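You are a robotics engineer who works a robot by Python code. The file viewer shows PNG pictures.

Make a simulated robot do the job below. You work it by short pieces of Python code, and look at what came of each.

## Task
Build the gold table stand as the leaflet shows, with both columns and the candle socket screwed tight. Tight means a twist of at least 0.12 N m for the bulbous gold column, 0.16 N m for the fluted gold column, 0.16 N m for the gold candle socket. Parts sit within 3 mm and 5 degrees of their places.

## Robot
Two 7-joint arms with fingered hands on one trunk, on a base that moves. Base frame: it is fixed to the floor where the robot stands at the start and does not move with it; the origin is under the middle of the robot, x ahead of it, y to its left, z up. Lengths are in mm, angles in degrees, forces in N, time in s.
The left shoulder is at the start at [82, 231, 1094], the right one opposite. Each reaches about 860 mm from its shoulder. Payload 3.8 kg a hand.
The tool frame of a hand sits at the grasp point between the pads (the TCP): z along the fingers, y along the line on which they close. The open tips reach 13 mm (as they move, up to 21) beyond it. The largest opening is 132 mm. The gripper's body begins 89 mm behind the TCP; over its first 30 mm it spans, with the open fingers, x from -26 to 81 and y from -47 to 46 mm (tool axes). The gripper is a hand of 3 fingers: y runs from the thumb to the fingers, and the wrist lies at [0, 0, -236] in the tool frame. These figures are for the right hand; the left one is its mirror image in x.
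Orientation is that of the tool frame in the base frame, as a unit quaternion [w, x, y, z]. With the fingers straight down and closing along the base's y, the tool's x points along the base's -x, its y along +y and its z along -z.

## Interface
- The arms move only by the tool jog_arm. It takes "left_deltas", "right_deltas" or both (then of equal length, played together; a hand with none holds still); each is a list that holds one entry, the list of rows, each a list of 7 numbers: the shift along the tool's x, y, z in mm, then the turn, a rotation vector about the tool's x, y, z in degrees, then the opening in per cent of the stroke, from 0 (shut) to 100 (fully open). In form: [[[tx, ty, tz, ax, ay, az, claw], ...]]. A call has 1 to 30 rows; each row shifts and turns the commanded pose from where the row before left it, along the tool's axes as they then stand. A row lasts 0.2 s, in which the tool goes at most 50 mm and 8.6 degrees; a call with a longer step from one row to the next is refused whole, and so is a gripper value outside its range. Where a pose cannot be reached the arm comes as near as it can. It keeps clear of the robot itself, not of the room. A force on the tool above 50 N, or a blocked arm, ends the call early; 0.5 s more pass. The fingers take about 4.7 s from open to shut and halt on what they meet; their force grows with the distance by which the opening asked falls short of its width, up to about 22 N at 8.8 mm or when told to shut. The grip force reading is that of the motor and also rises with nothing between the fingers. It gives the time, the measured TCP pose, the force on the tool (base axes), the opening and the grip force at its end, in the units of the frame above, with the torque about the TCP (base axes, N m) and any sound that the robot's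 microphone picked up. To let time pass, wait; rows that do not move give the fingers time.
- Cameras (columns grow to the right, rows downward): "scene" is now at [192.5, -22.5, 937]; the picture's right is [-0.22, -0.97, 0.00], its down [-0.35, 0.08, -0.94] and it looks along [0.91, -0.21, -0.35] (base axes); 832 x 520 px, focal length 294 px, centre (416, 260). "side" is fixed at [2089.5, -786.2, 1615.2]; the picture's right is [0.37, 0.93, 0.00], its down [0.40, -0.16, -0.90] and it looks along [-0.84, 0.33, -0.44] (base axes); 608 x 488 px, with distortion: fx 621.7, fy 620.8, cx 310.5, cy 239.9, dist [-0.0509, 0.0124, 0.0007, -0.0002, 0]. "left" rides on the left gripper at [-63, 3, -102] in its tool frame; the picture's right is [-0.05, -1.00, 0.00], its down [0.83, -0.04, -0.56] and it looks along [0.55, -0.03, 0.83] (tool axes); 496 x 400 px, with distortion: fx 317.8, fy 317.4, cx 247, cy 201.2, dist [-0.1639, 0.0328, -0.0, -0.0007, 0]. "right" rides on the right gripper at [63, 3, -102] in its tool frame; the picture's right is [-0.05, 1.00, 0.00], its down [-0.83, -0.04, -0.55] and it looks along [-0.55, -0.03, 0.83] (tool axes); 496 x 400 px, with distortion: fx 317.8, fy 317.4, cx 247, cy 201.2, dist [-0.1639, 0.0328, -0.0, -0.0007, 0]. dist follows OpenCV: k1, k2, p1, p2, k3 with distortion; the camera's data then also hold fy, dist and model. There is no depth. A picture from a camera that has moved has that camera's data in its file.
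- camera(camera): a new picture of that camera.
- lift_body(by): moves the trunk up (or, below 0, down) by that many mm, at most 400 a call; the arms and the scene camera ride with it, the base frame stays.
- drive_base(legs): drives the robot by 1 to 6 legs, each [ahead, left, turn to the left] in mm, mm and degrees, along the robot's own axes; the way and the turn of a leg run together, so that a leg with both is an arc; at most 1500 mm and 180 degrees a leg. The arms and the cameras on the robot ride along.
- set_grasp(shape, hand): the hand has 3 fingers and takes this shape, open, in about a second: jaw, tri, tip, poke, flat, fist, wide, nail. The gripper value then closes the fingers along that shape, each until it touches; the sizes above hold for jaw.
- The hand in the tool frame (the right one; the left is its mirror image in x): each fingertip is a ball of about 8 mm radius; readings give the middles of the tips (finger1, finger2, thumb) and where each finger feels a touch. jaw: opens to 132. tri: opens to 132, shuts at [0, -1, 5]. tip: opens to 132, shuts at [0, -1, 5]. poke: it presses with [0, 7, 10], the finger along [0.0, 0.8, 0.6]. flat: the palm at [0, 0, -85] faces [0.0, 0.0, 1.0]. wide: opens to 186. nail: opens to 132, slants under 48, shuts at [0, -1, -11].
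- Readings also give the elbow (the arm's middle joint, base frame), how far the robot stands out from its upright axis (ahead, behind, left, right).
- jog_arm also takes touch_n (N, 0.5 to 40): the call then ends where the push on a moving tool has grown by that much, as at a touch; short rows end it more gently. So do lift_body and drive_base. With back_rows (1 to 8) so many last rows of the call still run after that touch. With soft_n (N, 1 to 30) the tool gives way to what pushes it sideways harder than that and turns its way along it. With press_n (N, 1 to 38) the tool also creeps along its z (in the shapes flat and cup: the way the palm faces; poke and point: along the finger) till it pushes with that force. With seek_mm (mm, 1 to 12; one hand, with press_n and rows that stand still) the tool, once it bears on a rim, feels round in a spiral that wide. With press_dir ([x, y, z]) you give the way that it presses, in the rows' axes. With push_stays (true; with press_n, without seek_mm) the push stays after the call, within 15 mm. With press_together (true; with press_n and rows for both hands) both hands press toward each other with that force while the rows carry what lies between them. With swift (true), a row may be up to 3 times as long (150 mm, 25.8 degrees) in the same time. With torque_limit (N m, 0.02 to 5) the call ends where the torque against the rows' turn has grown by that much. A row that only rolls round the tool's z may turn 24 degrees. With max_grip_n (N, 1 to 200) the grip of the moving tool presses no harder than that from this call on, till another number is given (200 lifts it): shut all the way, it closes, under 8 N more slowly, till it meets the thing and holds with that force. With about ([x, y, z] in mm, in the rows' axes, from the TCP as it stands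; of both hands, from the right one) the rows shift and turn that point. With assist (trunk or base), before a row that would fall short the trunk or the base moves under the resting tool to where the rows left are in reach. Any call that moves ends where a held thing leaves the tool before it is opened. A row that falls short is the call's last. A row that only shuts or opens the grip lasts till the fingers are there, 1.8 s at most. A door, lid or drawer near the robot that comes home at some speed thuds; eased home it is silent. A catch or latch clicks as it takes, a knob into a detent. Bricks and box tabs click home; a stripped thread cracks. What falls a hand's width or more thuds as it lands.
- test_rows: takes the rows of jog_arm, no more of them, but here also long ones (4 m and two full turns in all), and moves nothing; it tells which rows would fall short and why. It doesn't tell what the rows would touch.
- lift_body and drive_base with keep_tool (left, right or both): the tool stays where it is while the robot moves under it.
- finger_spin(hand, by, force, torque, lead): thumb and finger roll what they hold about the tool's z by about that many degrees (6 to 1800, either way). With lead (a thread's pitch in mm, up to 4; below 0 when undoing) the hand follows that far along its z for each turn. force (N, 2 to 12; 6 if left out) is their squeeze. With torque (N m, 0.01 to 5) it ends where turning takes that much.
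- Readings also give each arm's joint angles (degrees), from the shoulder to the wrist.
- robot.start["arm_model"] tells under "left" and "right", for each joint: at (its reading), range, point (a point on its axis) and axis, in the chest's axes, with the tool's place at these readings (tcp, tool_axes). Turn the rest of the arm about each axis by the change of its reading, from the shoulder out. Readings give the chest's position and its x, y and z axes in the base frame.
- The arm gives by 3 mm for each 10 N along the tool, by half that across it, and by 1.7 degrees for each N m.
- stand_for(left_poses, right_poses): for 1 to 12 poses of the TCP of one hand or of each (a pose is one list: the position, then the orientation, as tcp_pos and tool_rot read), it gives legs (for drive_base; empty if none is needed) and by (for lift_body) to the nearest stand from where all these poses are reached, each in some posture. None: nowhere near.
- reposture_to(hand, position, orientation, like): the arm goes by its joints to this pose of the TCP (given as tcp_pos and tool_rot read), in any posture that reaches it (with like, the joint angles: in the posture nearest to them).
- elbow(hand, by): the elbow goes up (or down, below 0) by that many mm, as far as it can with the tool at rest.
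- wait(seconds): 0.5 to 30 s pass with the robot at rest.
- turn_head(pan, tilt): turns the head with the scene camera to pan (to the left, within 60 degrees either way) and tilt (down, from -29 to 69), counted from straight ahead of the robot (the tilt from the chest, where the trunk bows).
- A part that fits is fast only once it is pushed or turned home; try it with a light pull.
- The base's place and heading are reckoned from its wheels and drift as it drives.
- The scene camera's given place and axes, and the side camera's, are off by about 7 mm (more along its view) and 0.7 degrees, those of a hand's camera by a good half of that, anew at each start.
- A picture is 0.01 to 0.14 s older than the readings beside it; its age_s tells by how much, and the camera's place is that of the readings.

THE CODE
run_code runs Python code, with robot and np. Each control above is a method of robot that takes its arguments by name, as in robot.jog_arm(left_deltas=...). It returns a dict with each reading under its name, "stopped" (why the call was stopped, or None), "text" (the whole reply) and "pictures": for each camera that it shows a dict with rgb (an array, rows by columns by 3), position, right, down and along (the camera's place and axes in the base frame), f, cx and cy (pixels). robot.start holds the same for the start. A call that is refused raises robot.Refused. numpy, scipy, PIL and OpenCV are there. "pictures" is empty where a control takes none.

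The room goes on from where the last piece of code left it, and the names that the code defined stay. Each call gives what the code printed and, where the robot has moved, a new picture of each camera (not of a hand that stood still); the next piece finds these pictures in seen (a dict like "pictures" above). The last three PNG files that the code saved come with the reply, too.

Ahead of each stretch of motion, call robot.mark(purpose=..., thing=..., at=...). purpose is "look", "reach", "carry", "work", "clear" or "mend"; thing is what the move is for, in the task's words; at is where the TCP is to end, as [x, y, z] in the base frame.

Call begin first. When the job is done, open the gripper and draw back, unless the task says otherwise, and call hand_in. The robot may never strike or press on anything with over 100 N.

Request:
begin()

```text
The code runs in /workdir/runs/start0.
clock: 0.0
left_tcp_pos: [499.7, 83.2, 1123.3]
left_tool_rot: [-0.001, 0.0, 1.0, 0.001]
left_wrist_force: [-0.2, 0.3, -0.3]
left_moment: [0.02, 0.01, 0.01]
left_gripper_width: 131.8
left_grip_force: 0.0
left_shape: jaw
left_fingertips: [[-11.9, 74.2, 4.9], [12.3, 74.2, 5.0], [0.1, -75.0, 3.4]]
left_joint angles: [162.3, -20.8, 109.1, 79.0, 71.1, 115.2, -117.1]
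left_elbow: [254.5, -12.7, 1222.4]
right_tcp_pos: [329.7, -288.8, 1047.5]
right_tool_rot: [0.001, 0.0, 1.0, 0.0]
right_wrist_force: [-0.5, -0.1, 0.3]
right_moment: [-0.01, 0.0, -0.02]
right_gripper_width: 131.8
right_grip_force: 0.0
right_shape: jaw
right_fingertips: [[12.5, 74.1, 5.0], [-11.8, 74.5, 5.1], [0.6, -74.8, 3.9]]
right_joint angles: [38.5, 127.4, 17.7, 123.9, -45.3, 91.0, 137.7]
right_elbow: [114.4, -494.4, 1258.6]
trunk travel left (down, up): [-373.0, 109.0]
robot x, y, heading: [-2.9, -0.4, -0.1]
stands out: [587.0, 280.0, 311.0, 574.0]
chest position: [41.2, -0.2, 1072.3]
chest axes: [[0.8909, 0.0, -0.4543], [0.0, 1.0, 0.0], [0.4543, 0.0, 0.8909]]
head pan, tilt: [-12.9, 20.7]
at 0 s; pictures: scene, right, left, side
```

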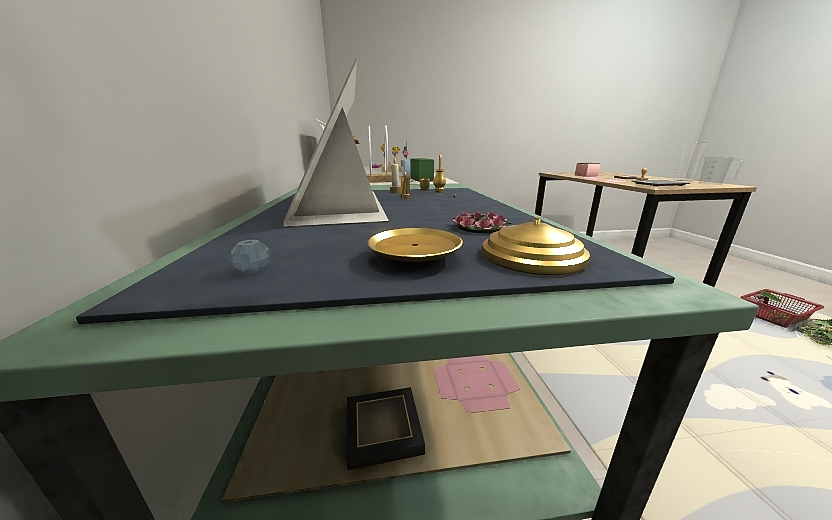

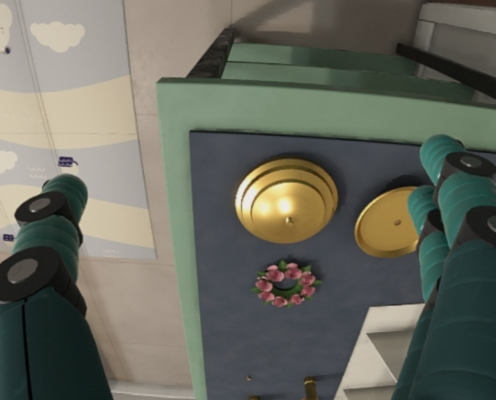

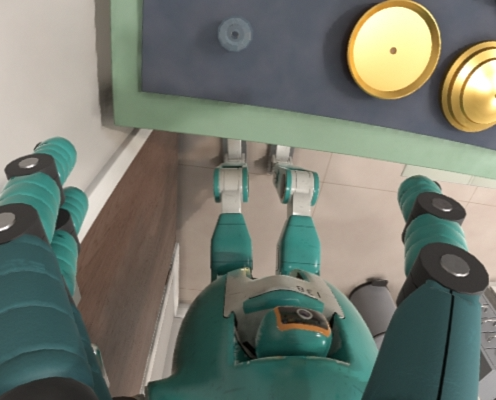

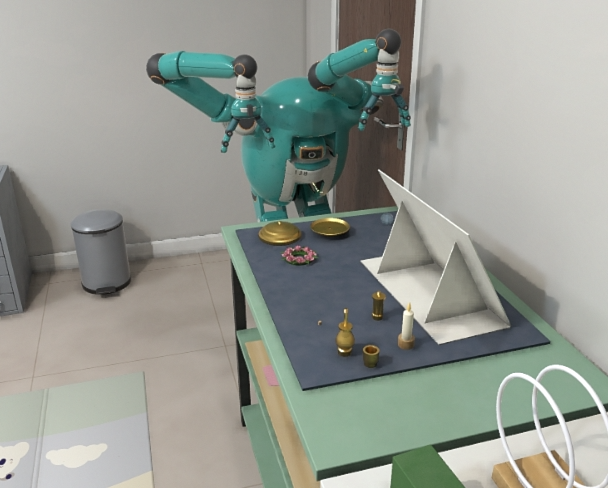

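```python
import numpy as np, cv2, json
from PIL import Image
S=robot.start
print([k for k in S.keys()])
for k,v in S['pictures'].items():
    print(k,{a:(b if a!='rgb' else b.shape) for a,b in v.items()})
print(json.dumps(S['arm_model'],default=lambda o:np.array(o).tolist()))
def save(img,name,crop=None,s=2):
    if crop: img=img[crop[1]:crop[3],crop[0]:crop[2]]
    im=cv2.resize(np.ascontiguousarray(img),None,fx=s,fy=s,interpolation=cv2.INTER_CUBIC)
    Image.fromarray(im).save(name)
P=S['pictures']
save(P['scene']['rgb'],'a.png',(210,40,620,300),3.5)
save(P['side']['rgb'],'b.png',(220,150,570,400),4)
save(P['right']['rgb'],'c.png',None,2.5)
```

```text
['stopped', 'text', 'clock', 'left_tcp_pos', 'left_tool_rot', 'left_wrist_force', 'left_moment', 'left_gripper_width', 'left_grip_force', 'left_shape', 'left_fingertips', 'left_joint angles', 'left_elbow', 'right_tcp_pos', 'right_tool_rot', 'right_wrist_force', 'right_moment', 'right_gripper_width', 'right_grip_force', 'right_shape', 'right_fingertips', 'right_joint angles', 'right_elbow', 'trunk travel left (down, up)', 'robot x, y, heading', 'stands out', 'chest position', 'chest axes', 'head pan, tilt', 'pictures', 'arm_model']
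scene {'position': array([192.5, -22.5, 937. ]), 'right': array([-0.2227, -0.9749,  0.    ]), 'down': array([-0.3451,  0.0788, -0.9353]), 'along': array([ 0.9118, -0.2083, -0.354 ]), 'f': 294.4, 'cx': 416.0, 'cy': 260.0, 'age_s': 0.025, 'rgb': (520, 832, 3)}
right {'position': array([ 267.4, -286.7, 1150.2]), 'right': array([ 0.0514,  0.9986, -0.0011]), 'down': array([ 0.8295, -0.0421,  0.557 ]), 'along': array([ 0.5561, -0.0295, -0.8306]), 'f': 317.8, 'cx': 247.0, 'cy': 201.2, 'fy': 317.4, 'dist': array([-0.1639,  0.0328, -0.    , -0.0007,  0.    ]), 'model': 'radial', 'age_s': 0.039, 'rgb': (400, 496, 3)}
left {'position': array([ 564.2,   86.3, 1223.6]), 'right': array([ 0.053 , -0.9986, -0.001 ]), 'down': array([-0.8305, -0.0446,  0.5552]), 'along': array([-0.5544, -0.0286, -0.8317]), 'f': 317.8, 'cx': 247.0, 'cy': 201.2, 'fy': 317.4, 'dist': array([-0.1639,  0.0328, -0.    , -0.0007,  0.    ]), 'model': 'radial', 'age_s': 0.027, 'rgb': (400, 496, 3)}
side {'position': array([2089.5, -786.2, 1615.2]), 'right': array([0.3707, 0.9288, 0.    ]), 'down': array([ 0.4045, -0.1614, -0.9002]), 'along': array([-0.8361,  0.3337, -0.4355]), 'f': 621.7, 'cx': 310.5, 'cy': 239.9, 'fy': 620.8, 'dist': array([-0.0509,  0.0124,  0.0007, -0.0002,  0.    ]), 'model': 'radial', 'age_s': 0.075, 'rgb': (488, 608, 3)}
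{"left": {"at": [162.32, -20.75, 109.07, 79.0, 71.1, 115.16, -117.14], "range": [[-66.0, 170.0], [-23.0, 147.0], [-147.0, 147.0], [2.0, 144.0], [-164.0, 164.0], [-115.0, 115.0], [-172.0, 172.0]], "point": [[20.0, 173.9, 0.0], [26.2, 231.1, 38.1], [49.4, 152.8, 89.9], [117.8, -12.7, 230.3], [172.0, -0.2, 313.0], [278.1, 83.3, 463.8], [303.1, 83.3, 414.8]], "axis": [[0.0, -0.9553, -0.2955], [-0.9528, -0.0897, 0.2901], [-0.2395, 0.8095, -0.5361], [-0.8395, 0.1047, 0.5332], [-0.5244, -0.4128, -0.7447], [-0.4063, 0.89, -0.2071], [-0.4543, 0.0, 0.8909]], "slides": [false, false, false, false, false, false, false], "tcp": [385.5, 83.3, 253.2], "tool_axes": [[-0.8909, 0.0, -0.4543], [0.0, 1.0, 0.0001], [0.4543, 0.0, -0.8909]]}, "right": {"at": [38.48, 127.35, 17.65, 123.94, -45.26, 90.99, 137.67], "range": [[-66.0, 170.0], [-23.0, 147.0], [-147.0, 147.0], [2.0, 144.0], [-164.0, 164.0], [-115.0, 115.0], [-172.0, 172.0]], "point": [[20.0, -173.9, 0.0], [32.7, -241.6, 4.2], [12.0, -320.6, 56.0], [-19.6, -494.9, 198.9], [40.9, -439.0, 255.1], [160.6, -289.4, 320.3], [185.6, -289.4, 271.3]], "axis": [[0.0, -0.9553, 0.2955], [-0.7828, -0.1839, -0.5944], [-0.2145, -0.8171, 0.5352], [-0.794, 0.465, 0.3917], [0.5917, 0.739, 0.3221], [-0.6581, 0.6736, -0.3365], [0.4554, 0.0002, -0.8903]], "slides": [false, false, false, false, false, false, false], "tcp": [268.2, -289.4, 109.9], "tool_axes": [[-0.8903, 0.0002, -0.4554], [0.0001, 1.0, 0.0003], [0.4554, 0.0002, -0.8903]]}}
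at 0 s; pictures: a.png, b.png, c.png
```

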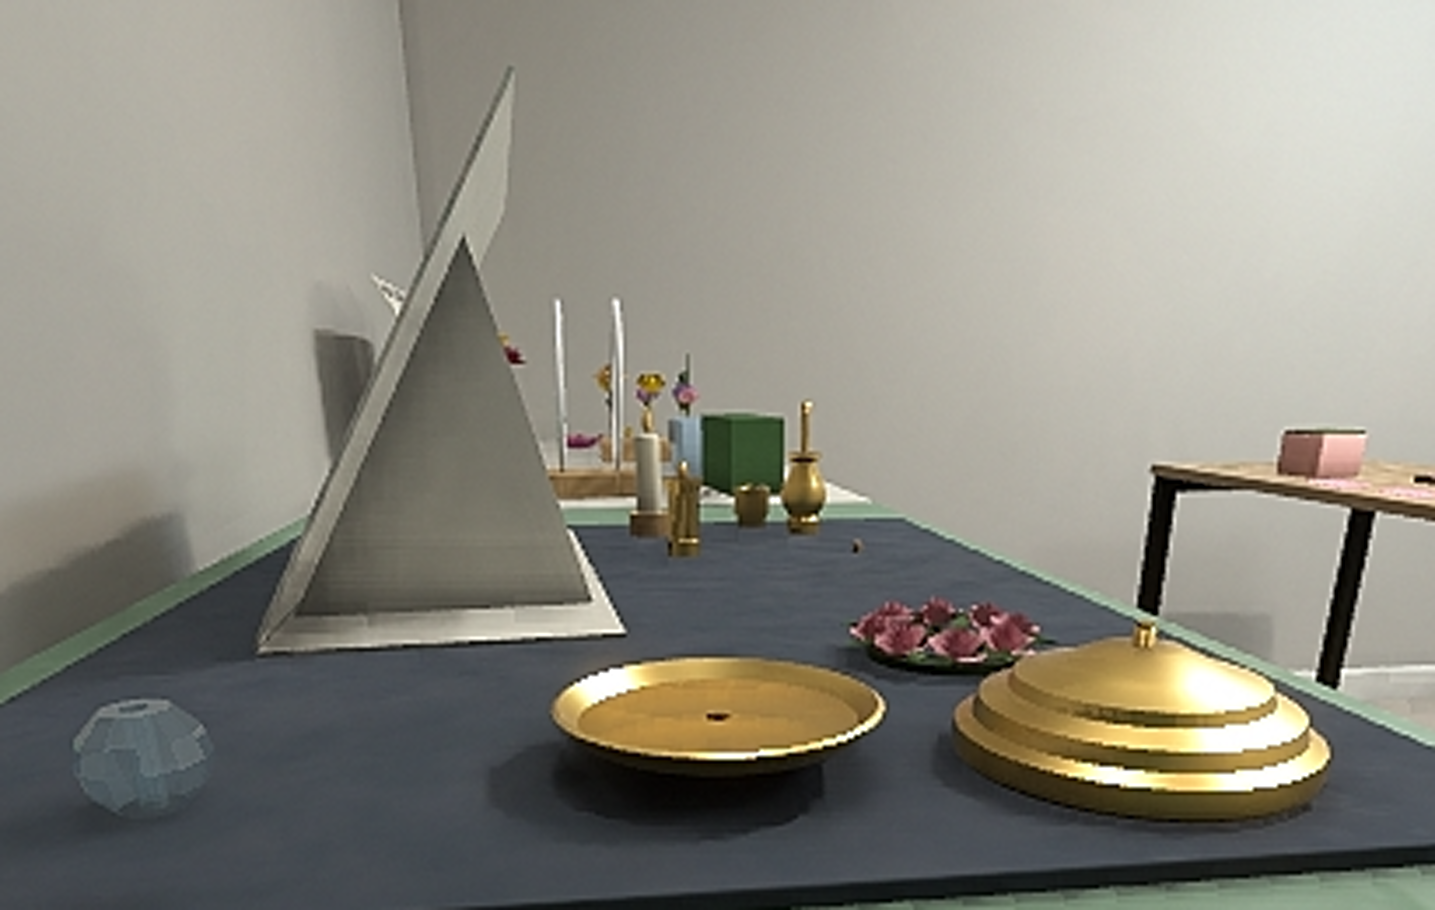

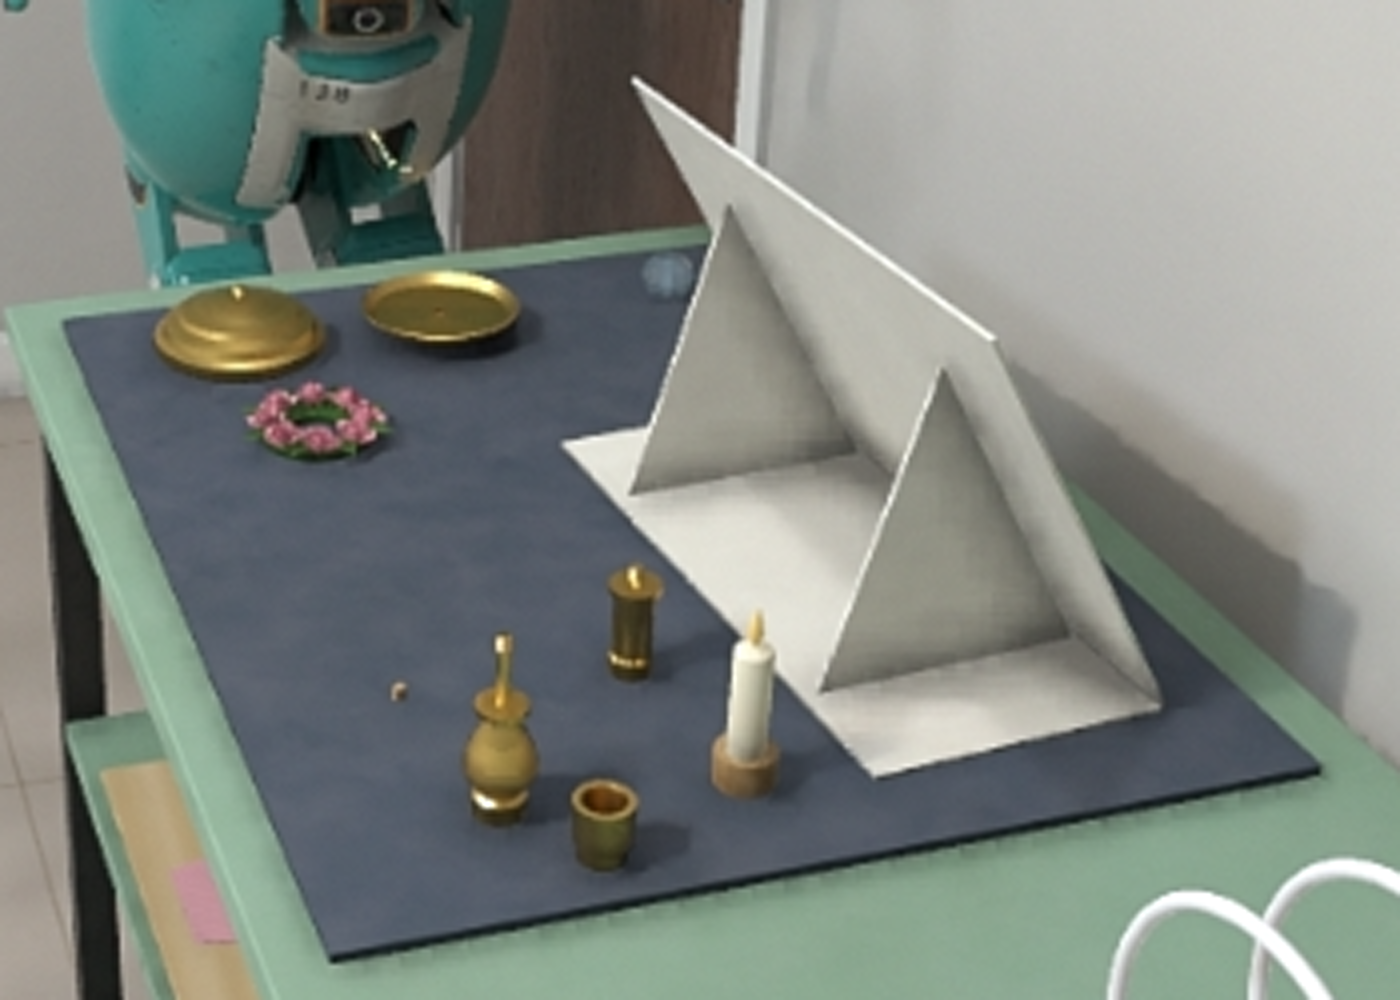

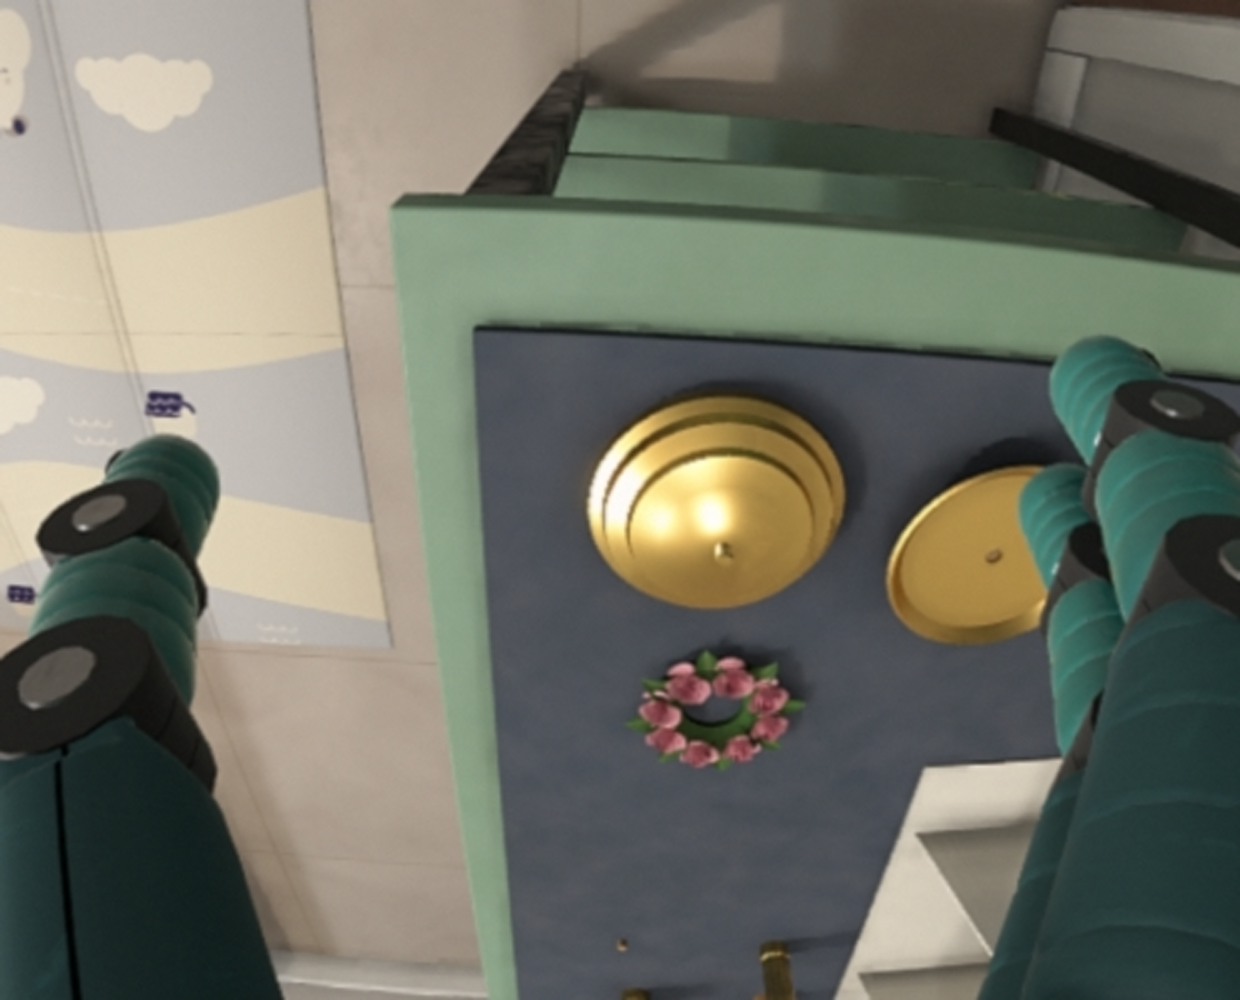

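```python
from scipy.spatial.transform import Rotation as Rot
from scipy.optimize import least_squares
def K_of(c): return np.array([[c['f'],0,c['cx']],[0,c.get('fy',c['f']),c['cy']],[0,0,1.]])
def Rc(c):
    M=np.array([c['right'],c['down'],c['along']],float).T
    U,_,V=np.linalg.svd(M); return U@V
def ray(c,uv):
    d=np.array(c.get('dist',np.zeros(5)),float)
    p=cv2.undistortPointsIter(np.array([[uv]],float),K_of(c),d,None,None,(3,100,1e-9))[0,0]
    v=Rc(c)@np.array([p[0],p[1],1]); return np.array(c['position'],float),v/np.linalg.norm(v)
def proj(c,X):
    X=np.atleast_2d(np.array(X,float)); Xc=(X-c['position'])@Rc(c)
    d=np.array(c.get('dist',np.zeros(5)),float)
    p,_=cv2.projectPoints(Xc,np.zeros(3),np.zeros(3),K_of(c),d); return p[:,0,:]
def onz(c,uv,z):
    o,v=ray(c,uv); return o+v*(z-o[2])/v[2]
def tri(obs):
    A=np.zeros((3,3));b=np.zeros(3)
    for c,uv in obs:
        o,v=ray(c,uv);M=np.eye(3)-np.outer(v,v);A+=M;b+=M@o
    X=np.linalg.solve(A,b)
    res=[]
    for c,uv in obs:
        o,v=ray(c,uv);res.append(round(float(np.linalg.norm(np.cross(X-o,v))),1))
    return X.round(1),res
np.set_printoptions(suppress=True,precision=2)
sc,sd,rt,lf=P['scene'],P['side'],P['right'],P['left']
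def A(u,v): return (210+(u+.5)/3.5-.5,40+(v+.5)/3.5-.5)
def B(u,v): return (220+(u+.5)/4-.5,150+(v+.5)/4-.5)
def C(u,v): return ((u+.5)/2.5-.5,(v+.5)/2.5-.5)
pts={
'basestud':[(sc,A(1146,622)),(sd,B(237,287)),(rt,C(723,556))],
'dish hole':[(sc,A(717,716)),(sd,B(438,312)),(rt,C(993,556)),(lf,(393,50))],
'mat nr':[(sc,(674,279)),(sd,B(63,322)),(rt,C(474,328))],
'mat nl':[(sc,(77,318)),(lf,(140,91))],
'mat fr':[(sc,A(903,519)),(sd,B(331,958))],
'table nr':[(sc,(757,306)),(sd,B(5,308)),(rt,C(392,207))],
'ball':[(sc,A(143,758)),(sd,B(668,275)),(lf,(235,34))],
'wreath':[(sc,A(945,635)),(sd,B(318,418)),(rt,C(714,712))],
'bulb top':[(sc,A(807,402)),(sd,B(504,635))],
'flute top':[(sc,A(684,462)),(sd,B(634,567))],
'socket top':[(sc,A(752,486)),(sd,B(605,797))],
'candle top':[(sc,A(647,434)),(sd,B(754,650))],
'tiny':[(sc,A(857,546)),(sd,B(399,691)),(rt,C(622,944))],
'leaf top near':[(sc,A(511,67)),(sd,B(634,77))],
'leaf top far':[(sc,A(508,205)),(sd,B(994,340))],
'leaf base nr':[(sc,A(625,633)),(sd,B(563,443)),(rt,C(923,768))],
}
for k,v in pts.items(): print(k,*tri(v))
```

```text
basestud [ 495.8 -247.2  860.6] [6.9, 4.3, 3.7]
dish hole [526.9 -97.6 827.5] [0.7, 5.0, 2.5, 5.7]
mat nr [ 401.4 -357.   809.7] [9.1, 4.5, 5.9]
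mat nl [459.4 213.9 807.8] [9.0, 9.0]
mat fr [1172.1 -434.   809. ] [3.3, 3.3]
table nr [ 346.8 -387.9  803.3] [10.5, 5.5, 6.8]
ball [530.   93.  828.5] [6.1, 2.9, 5.6]
wreath [ 646.1 -243.   822.3] [5.7, 2.7, 4.8]
bulb top [1087.7 -304.2  919.8] [2.8, 2.8]
flute top [ 989.4 -176.4  879.2] [1.6, 1.6]
socket top [1144.8 -270.7  845.8] [2.5, 2.5]
candle top [1113.  -168.2  893.7] [1.9, 1.9]
tiny [ 969.3 -315.2  813.5] [6.4, 1.7, 5.2]
leaf top near [ 717.   -48.3 1067.9] [5.6, 5.6]
leaf top far [1144.2  -62.2 1071.1] [1.7, 1.7]
leaf base nr [726.3 -94.1 813.2] [2.5, 2.2, 3.5]
at 0 s; pictures: none, as the robot has not moved
```

```python
for uv in [(178,137),(178,200),(176,280)]: print('wall floor',onz(lf,uv,0))
print('leaf low near',onz(sc,A(259,653),813),'leaf low far',onz(sd,B(1160,706),813), onz(sd,B(875,777),813))
print('table nl',onz(lf,(113,124),805),'mat nl',onz(lf,(140,91),810),'mat fl',onz(sd,B(1320,769),810))
print('table left edge',onz(sd,B(1400,735),805),onz(sd,B(1075,487),805))
print('table fr',onz(sd,(315,471),805),onz(sd,(221,227),805))
save(lf['rgb'],'a.png',None,2.5)
save(sd['rgb'],'b.png',None,2.2)
save(sc['rgb'],'c.png',None,1.8)
print([m for m in dir(robot) if not m.startswith('_')])
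```

```text
wall floor [ 52.08 345.72   0.  ]
wall floor [-261.99  365.15    0.  ]
wall floor [-810.61  417.86    0.  ]
leaf low near [721.12  88.58 813.  ] leaf low far [1145.89   86.4   813.  ] [1143.91 -104.95  813.  ]
table nl [405.94 267.54 805.  ] mat nl [454.79 221.43 810.  ] mat fl [1228.16  133.06  810.  ]
table left edge [1213.63  205.04  805.  ] [895.97 211.02 805.  ]
table fr [1374.52 -492.58  805.  ] [ 343.94 -391.16  805.  ]
['Refused', 'start']
at 0 s; pictures: a.png, b.png, c.png
```

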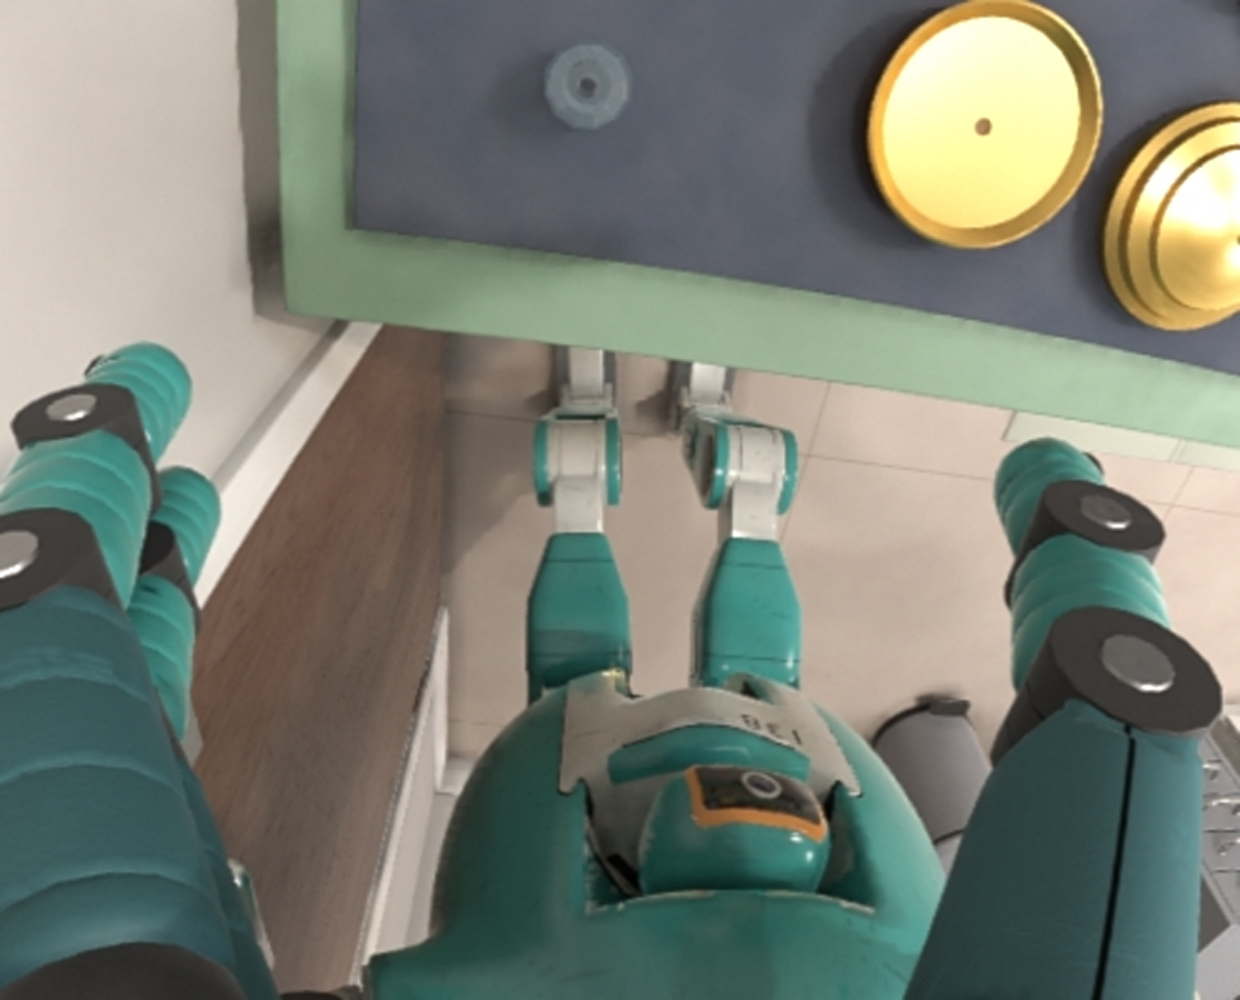

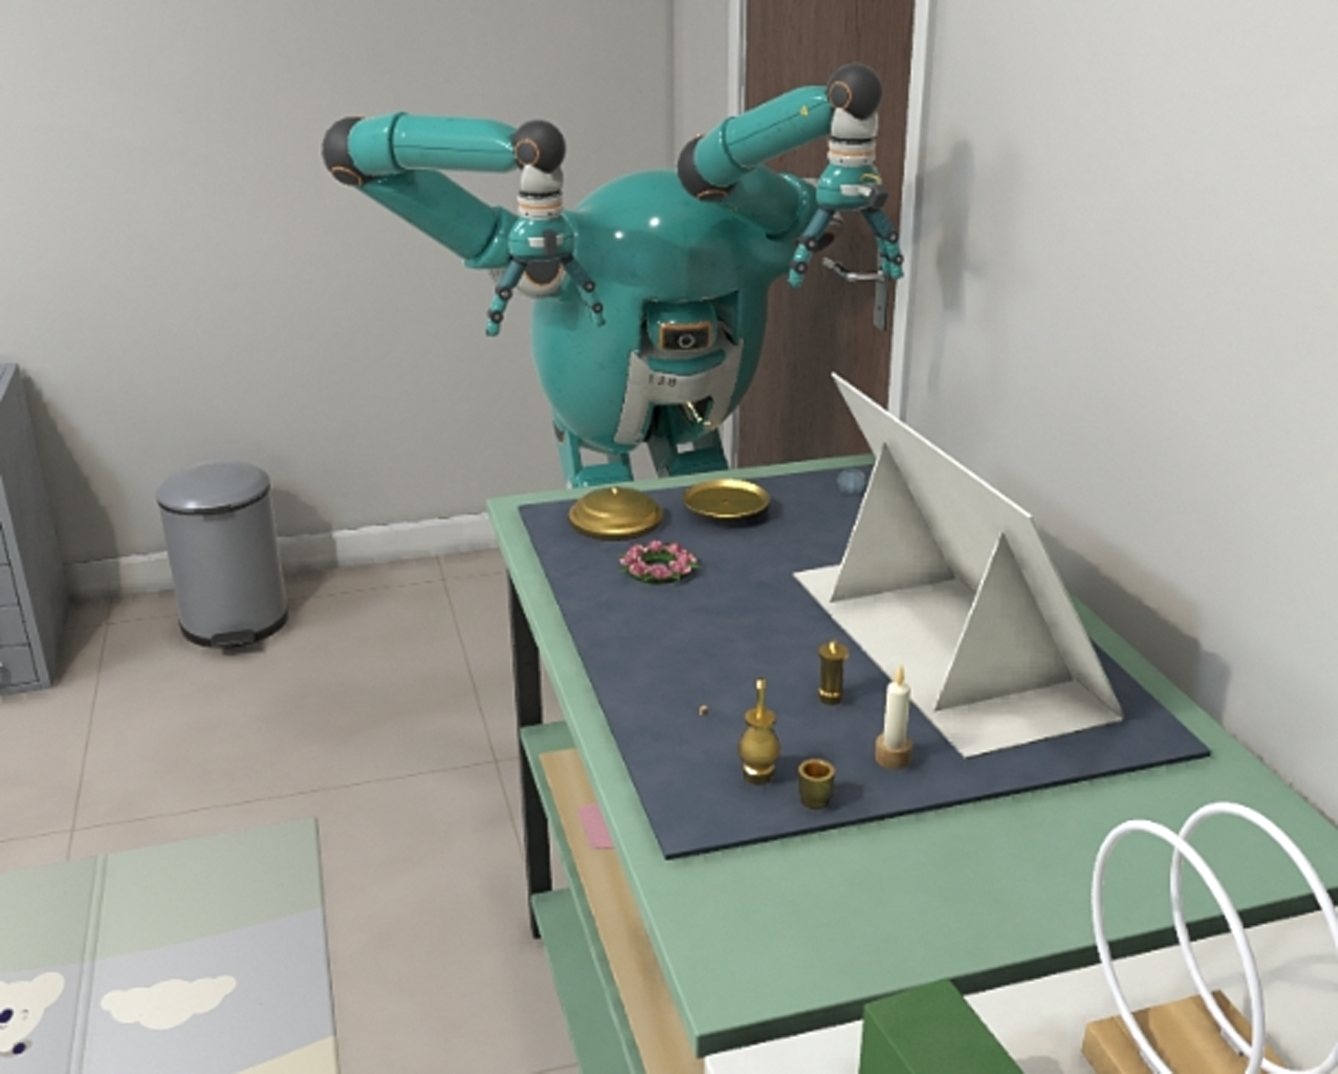

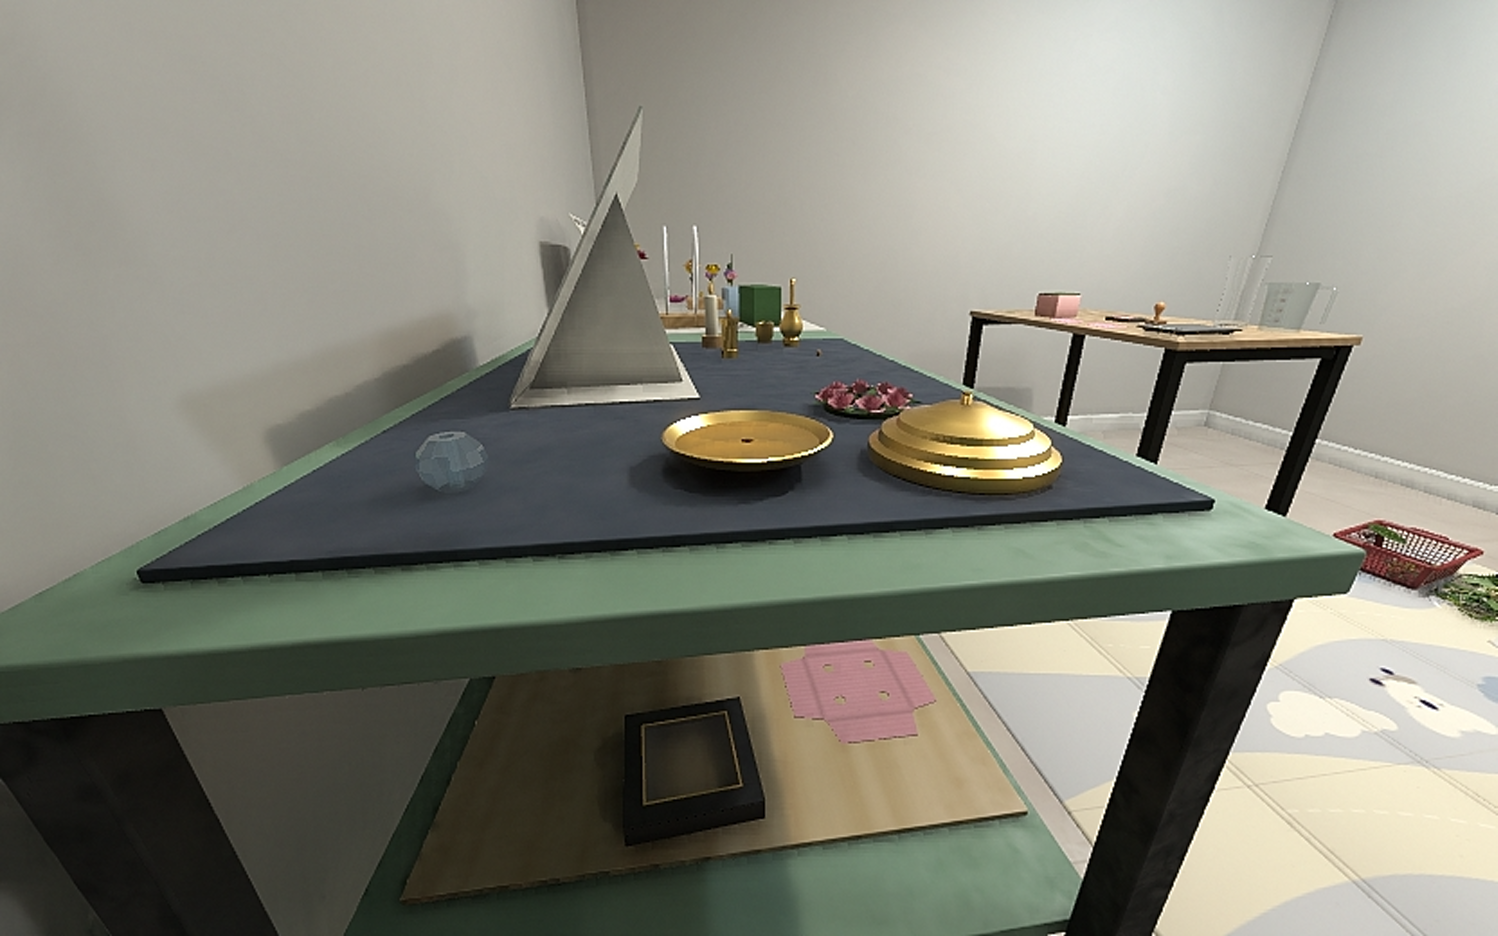

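```python
AM=S['arm_model']
last=S
def q2R(q): return Rot.from_quat([q[1],q[2],q[3],q[0]]).as_matrix()
def R2q(R):
    x,y,z,w=Rot.from_matrix(R).as_quat(); return [float(w),float(x),float(y),float(z)]
def chest(r): return np.array(r['chest position'],float),np.array(r['chest axes'],float).T
def rv(a,ang):
    a=np.array(a,float);a=a/np.linalg.norm(a);K=np.array([[0,-a[2],a[1]],[a[2],0,-a[0]],[-a[1],a[0],0]])
    t=np.radians(ang);return np.eye(3)+np.sin(t)*K+(1-np.cos(t))*K@K
def fk(hand,q,ch):
    m=AM[hand];R=np.eye(3);t=np.zeros(3);pts=[]
    for i in range(7):
        p=np.array(m['point'][i]);pts.append(R@p+t)
        Ri=rv(m['axis'][i],q[i]-m['at'][i]);t=R@(p-Ri@p)+t;R=R@Ri
    cp,cR=ch
    return cp+cR@(R@np.array(m['tcp'])+t), cR@R@np.array(m['tool_axes']).T, np.array([cp+cR@p for p in pts])
for h in ['left','right']:
    p,R,pts=fk(h,S[h+'_joint angles'],chest(S));print(p,R,pts,sep='\n')
    print(np.linalg.norm(pts[3]-pts[1]),np.linalg.norm(pts[5]-pts[3]))
def ik(hand,p,R,q0,ch,w=0.02,marg=3):
    rg=np.array(AM[hand]['range']);q0=np.clip(np.array(q0,float),rg[:,0]+marg+.01,rg[:,1]-marg-.01)
    def f(q):
        a,b,_=fk(hand,q,ch)
        return np.r_[a-p,np.degrees(Rot.from_matrix(b@R.T).as_rotvec())*3,w*(q-q0)]
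    s=least_squares(f,q0,bounds=(rg[:,0]+marg,rg[:,1]-marg),max_nfev=60)
    return s.x,np.linalg.norm(s.fun[:6])
CAM={'left':dict(p=np.array([-63,3,-102.]),right=[-0.05,-1,0],down=[.83,-.04,-.56],along=[.55,-.03,.83]),
     'right':dict(p=np.array([63,3,-102.]),right=[-0.05,1,0],down=[-.83,-.04,-.55],along=[-.55,-.03,.83])}
for h in CAM:
    R=q2R(S[h+'_tool_rot']);c=P[h]
    CAM[h]=dict(p=R.T@(c['position']-np.array(S[h+'_tcp_pos'])),right=R.T@c['right'],down=R.T@c['down'],along=R.T@c['along'])
    print(CAM[h])
def camat(h,p,R):
    c=dict(P[h]);c['position']=p+R@CAM[h]['p']
    for k in ['right','down','along']: c[k]=R@CAM[h][k]
    return c
```

```text
[ 499.45   82.72 1122.33]
[[-1.  0. -0.]
 [ 0.  1.  0.]
 [ 0.  0. -1.]]
[[  59.02  173.7  1063.21]
 [  81.86  230.9  1094.34]
 [ 126.03  152.55 1129.87]
 [ 250.71  -13.07 1223.71]
 [ 336.62   -0.66 1272.69]
 [ 499.79   82.69 1358.74]
 [ 499.72   82.7  1303.73]]
323.68807941660464 299.06799900648053
[ 330.37 -289.67 1048.86]
[[-1.  0.  0.]
 [ 0.  1. -0.]
 [-0. -0. -1.]]
[[  59.02 -174.1  1063.21]
 [  72.25 -241.8  1061.19]
 [  77.31 -320.75 1116.81]
 [ 113.98 -494.93 1258.65]
 [ 193.38 -439.03 1281.33]
 [ 329.64 -289.43 1285.19]
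 [ 329.76 -289.49 1230.18]]
323.7406183703955 299.07283015032164
{'p': array([ -64.3 ,    3.3 , -100.42]), 'right': array([-0.05, -1.  , -0.  ]), 'down': array([ 0.83, -0.04, -0.55]), 'along': array([ 0.55, -0.03,  0.83])}
{'p': array([  62.09,    2.1 , -102.82]), 'right': array([-0.05,  1.  ,  0.  ]), 'down': array([-0.83, -0.04, -0.56]), 'along': array([-0.55, -0.03,  0.83])}
at 0 s; pictures: none, as the robot has not moved
```

```python
from scipy.optimize import minimize
ch0=chest(S)
LL=np.array([721,86,813.]);LX=np.array([425,-4,0.]);LU=np.array([-3,-138,256.])
ln=np.cross(LU,LX);ln/=np.linalg.norm(ln);print(ln)
grid=np.array([LL+a*LX+b*LU for a in (0.03,.5,.97) for b in (0.03,.5,.97)])
mask=np.zeros((400,496),np.uint8)
cv2.fillPoly(mask,[np.array([(0,180),(10,155),(55,135),(80,150),(92,200),(80,300),(110,400),(0,400)]),np.array([(395,195),(415,172),(470,200),(496,270),(496,400),(365,400),(400,280)])],1)
free=np.pad(1-mask,300);sdf=cv2.distanceTransform(free,cv2.DIST_L2,3)-cv2.distanceTransform(1-free,cv2.DIST_L2,3)
from scipy.ndimage import map_coordinates
def walld(X): X=np.atleast_2d(X);return (338-0.1*(X[:,0]-52)-X[:,1])*0.995
hp=np.array([[12,74,5,9],[-12,74,5,9],[0,-75,4,9],[0,70,-30,20],[0,-70,-30,16],[-66,3,-102,24],[0,0,-115,48],[0,0,-236,42]])
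def ev(q,ch=ch0,verbose=False):
    p,R,pts=fk('left',q,ch);c=camat('left',p,R)
    Xc=(grid-c['position'])@Rc(c)
    if (Xc[:,2]<30).any(): return 1e3+np.maximum(30-Xc[:,2],0).sum()
    uv=proj(c,grid);ux=proj(c,grid+LX/425)-uv;uy=proj(c,grid+LU/291)-uv
    sv=np.array([np.linalg.svd(np.c_[a,b])[1][1] for a,b in zip(ux,uy)])
    d=map_coordinates(sdf,[np.clip(uv[:,1]+300,0,999),np.clip(uv[:,0]+300,0,1095)],order=1)
    H=p+hp[:,:3]@R.T
    wd=min((walld(H)-hp[:,3]).min(),walld(pts[3])[0]-55)
    ld=(((H-LL)@ln)-hp[:,3]).min()
    cost=-100*(np.sort(sv)[:3].mean())+np.maximum(4-d,0).sum()*.3+max(35-wd,0)*2+max(45-ld,0)*2+0.02*np.linalg.norm(q-np.array(S['left_joint angles']))
    if verbose: print('q',q.round(0),'\np',p,'cam',c['position'],'elbow',pts[3],'\nsv',sv,'d',d.min(),'wall',wd,'leaf',ld,'\n',R)
    return cost
rg=np.array(AM['left']['range']);bd=[(a+5,b-5) for a,b in rg];bd[3]=(22,139)
rng=np.random.default_rng(0);res=[]
for t in range(14):
    cpos=np.array([rng.uniform(700,800),rng.uniform(150,200),rng.uniform(1080,1200)])
    d=grid[4]-cpos;d/=np.linalg.norm(d)
    zz=np.array([1,rng.uniform(-.5,.3),rng.uniform(-1.2,0)]);zz/=np.linalg.norm(zz)
    R=Rot.align_vectors([d,zz],[CAM['left']['along'],[0,0,1]],weights=[10,1])[0].as_matrix()
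    q,e=ik('left',cpos-R@CAM['left']['p'],R,S['left_joint angles'],ch0)
    o=minimize(ev,q,method='Nelder-Mead',bounds=bd,options=dict(maxfev=900,adaptive=True))
    res.append((o.fun,o.x))
res.sort(key=lambda a:a[0])
for f,q in res[:4]: print(f);ev(q,verbose=True)
```

```text
[0.01 0.88 0.47]
code5:34: OptimizeWarning: Initial guess is not within the specified bounds
  o=minimize(ev,q,method='Nelder-Mead',bounds=bd,options=dict(maxfev=900,adaptive=True))
-47.74303501820576
q [144.   8. 127.  45.  97.  60. -84.] 
p [ 823.27  133.12 1084.36] cam [ 796.52  202.47 1177.67] elbow [ 371.94  133.06 1203.79] 
sv [0.67 0.99 1.27 0.58 0.82 1.01 0.4  0.51 0.59] d 3.9866576 wall 35.01426247596666 leaf 131.98704121131055 
 [[-0.67 -0.28  0.69]
 [-0.6   0.75 -0.28]
 [-0.44 -0.6  -0.67]]
-44.46373240253203
q [138.  -3. 105.  62. 123.  69. -90.] 
p [ 804.46  131.59 1076.68] cam [ 771.11  204.32 1165.17] elbow [ 364.89   83.14 1159.08] 
sv [0.71 1.05 1.31 0.58 0.79 0.94 0.38 0.47 0.53] d 3.9947884 wall 36.136195081522445 leaf 130.80760149116094 
 [[-0.63 -0.26  0.73]
 [-0.63  0.72 -0.29]
 [-0.44 -0.65 -0.62]]
-43.88698243337101
q [136.  -5. 103.  64. 130.  69. -93.] 
p [ 807.01  126.01 1075.05] cam [ 770.82  201.4  1160.14] elbow [ 364.55   77.7  1148.21] 
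sv [0.74 1.08 1.33 0.58 0.8  0.94 0.38 0.47 0.52] d 3.9997387 wall 35.01214491017154 leaf 126.57801477561333 
 [[-0.62 -0.21  0.75]
 [-0.63  0.71 -0.33]
 [-0.47 -0.68 -0.57]]
-43.78141405039435
q [140.  -4. 109.  61. 118.  65. -86.] 
p [ 805.72  120.86 1069.98] cam [ 770.81  191.84 1159.28] elbow [ 359.05   75.76 1165.45] 
sv [0.72 1.09 1.4  0.57 0.8  0.97 0.37 0.46 0.53] d 4.002735 wall 48.594533690930405 leaf 118.74170239259355 
 [[-0.61 -0.3   0.73]
 [-0.66  0.7  -0.26]
 [-0.44 -0.64 -0.63]]
at 0 s; pictures: none, as the robot has not moved
```

```python
from scipy.spatial.transform import Slerp
qlook=res[0][1]
plook,Rlook,_=fk('left',qlook,ch0); plook=plook+np.array([-3,-5,0])
last=dict(S)
def upd(r):
    global last
    last.update({k:v for k,v in r.items()}); return r
def pose(h): return np.array(last[h+'_tcp_pos'],float),q2R(last[h+'_tool_rot'])
claw={'left':100.,'right':100.}
def dense(wps,rad):
    # polyline with rounded corners; returns points and waypoint parameter
    Pn=[np.array(w,float) for w in wps];out=[Pn[0]];par=[0.]
    cur=Pn[0];cu=0.
    for i in range(1,len(Pn)):
        L=np.linalg.norm(Pn[i]-Pn[i-1])+1e-9
        if i<len(Pn)-1:
            L2=np.linalg.norm(Pn[i+1]-Pn[i])+1e-9;r=min(rad,L*.5,L2*.5)
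            a=Pn[i]+(Pn[i-1]-Pn[i])*r/L;ua=i-r/L;b=Pn[i]+(Pn[i+1]-Pn[i])*r/L2;ub=i+r/L2
            for t in np.linspace(0,1,41)[1:]: out.append(cur+(a-cur)*t);par.append(cu+(ua-cu)*t)
            for t in np.linspace(0,1,21)[1:]: out.append((1-t)**2*a+2*t*(1-t)*Pn[i]+t*t*b);par.append(ua+(ub-ua)*t)
            cur=b;cu=ub
        else:
            for t in np.linspace(0,1,41)[1:]: out.append(cur+(Pn[i]-cur)*t);par.append(cu+(i-cu)*t)
    return np.array(out),np.clip(np.array(par),0,len(Pn)-1)
def plan(h,wps,v=40,w=7.5,rad=50,n=None,start=None,ease=True):
    # wps: list of (p,R,claw); None keeps the one before
    p0,R0=start if start is not None else pose(h);ps=[p0];Rs=[R0];cs=[claw[h]]
    for p,R,c in wps:
        ps.append(ps[-1] if p is None else np.array(p,float));Rs.append(Rs[-1] if R is None else R);cs.append(cs[-1] if c is None else c)
    D,u=dense(ps,rad);sl=Slerp(np.arange(len(Rs)),Rot.from_matrix(np.array(Rs)));RR=sl(u)
    dl=np.linalg.norm(np.diff(D,axis=0),axis=1)/v;da=np.degrees((RR[:-1].inv()*RR[1:]).magnitude())/w
    s=np.r_[0,np.cumsum(np.maximum(dl,da)+1e-9)]
    if n is None: n=max(1,int(np.ceil(s[-1]+(1.0 if ease and s[-1]>1.5 else 0))))
    wt=np.ones(n)
    if ease and n>2: wt[0]=wt[-1]=.5
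    t=np.cumsum(wt)/wt.sum()*s[-1]
    uu=np.interp(t,s,u);PP=np.array([np.interp(t,s,D[:,k]) for k in range(3)]).T;RS=sl(uu).as_matrix();cc=np.interp(uu,np.arange(len(cs)),cs)
    rows=[];p,R=p0,R0
    for a,b,c in zip(PP,RS,cc):
        rows.append([float(x) for x in np.r_[R.T@(a-p),np.degrees(Rot.from_matrix(R.T@b).as_rotvec()),c]]);p,R=a,b
    return rows
def rep(r,h=None):
    print('t',r.get('clock'),'stopped:',r['stopped'])
    for k in ([h] if h else ['left','right']):
        print(' ',k,'tcp',r[k+'_tcp_pos'],'F',r[k+'_wrist_force'],'M',r[k+'_moment'],'w',r[k+'_gripper_width'],'g',r[k+'_grip_force'],'\n   q',r[k+'_joint angles'],'elbow',r[k+'_elbow'])
def jog(h,rows,quiet=False,**kw):
    for i in range(0,len(rows),30):
        r=upd(robot.jog_arm(**{h+'_deltas':[rows[i:i+30]]},**kw));claw[h]=rows[i:i+30][-1][6]
        if r['stopped']: break
    if not quiet: rep(r,h)
    return r
def test(h,rows): print(robot.test_rows(**{h+'_deltas':[rows]})['text'])
rows=plan('left',[(plook,Rlook,None)],v=35)
print(len(rows));test('left',rows)
```

```text
11
every row is in reach
left fingertips at the last pose, as now bent (base frame): [[812.0, 190.0, 1041.0], [795.0, 175.0, 1030.0], [844.0, 71.0, 1126.0]]
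at 0 s; pictures: scene, side
```

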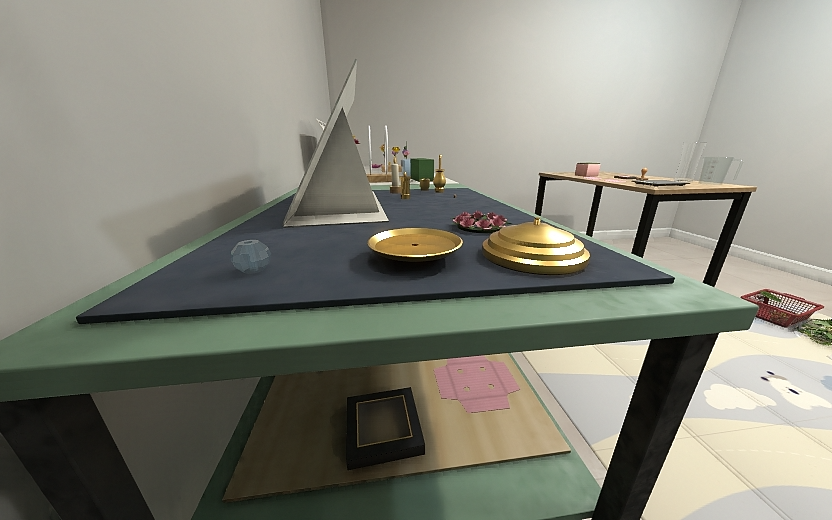

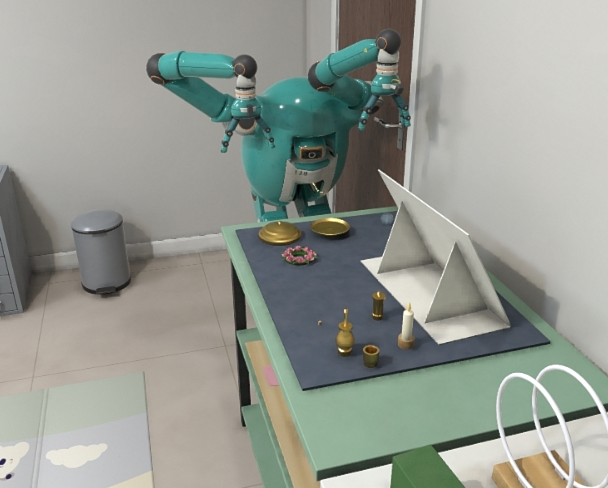

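```python
robot.mark(purpose="look",thing="leaflet",at=[float(x) for x in plook])
r=jog('left',rows[:7])
if not r['stopped'] and walld(np.array(r['left_elbow']))[0]>110:
    r=jog('left',rows[7:])
def cam(n): return robot.camera(camera=n)['pictures'][n]
L1=cam('left')
save(L1['rgb'],'a.png',None,3)
```

```text
t 1.9 stopped: None
  left tcp [709.3, 110.9, 1095.1] F [-0.5, 0.0, 0.4] M [-0.01, -0.01, -0.03] w 131.8 g 0.0 
   q [149.9, -4.5, 112.1, 63.2, 97.6, 85.9, -94.5] elbow [333.4, 66.3, 1216.2]
t 3.2 stopped: None
  left tcp [819.5, 128.0, 1083.5] F [-1.1, -0.3, 0.4] M [0.08, 0.02, 0.03] w 131.8 g 0.1 
   q [140.3, 4.5, 113.3, 46.8, 109.4, 65.4, -83.6] elbow [373.6, 119.6, 1183.7]
at 3 s; pictures: scene, left, side, a.png
```

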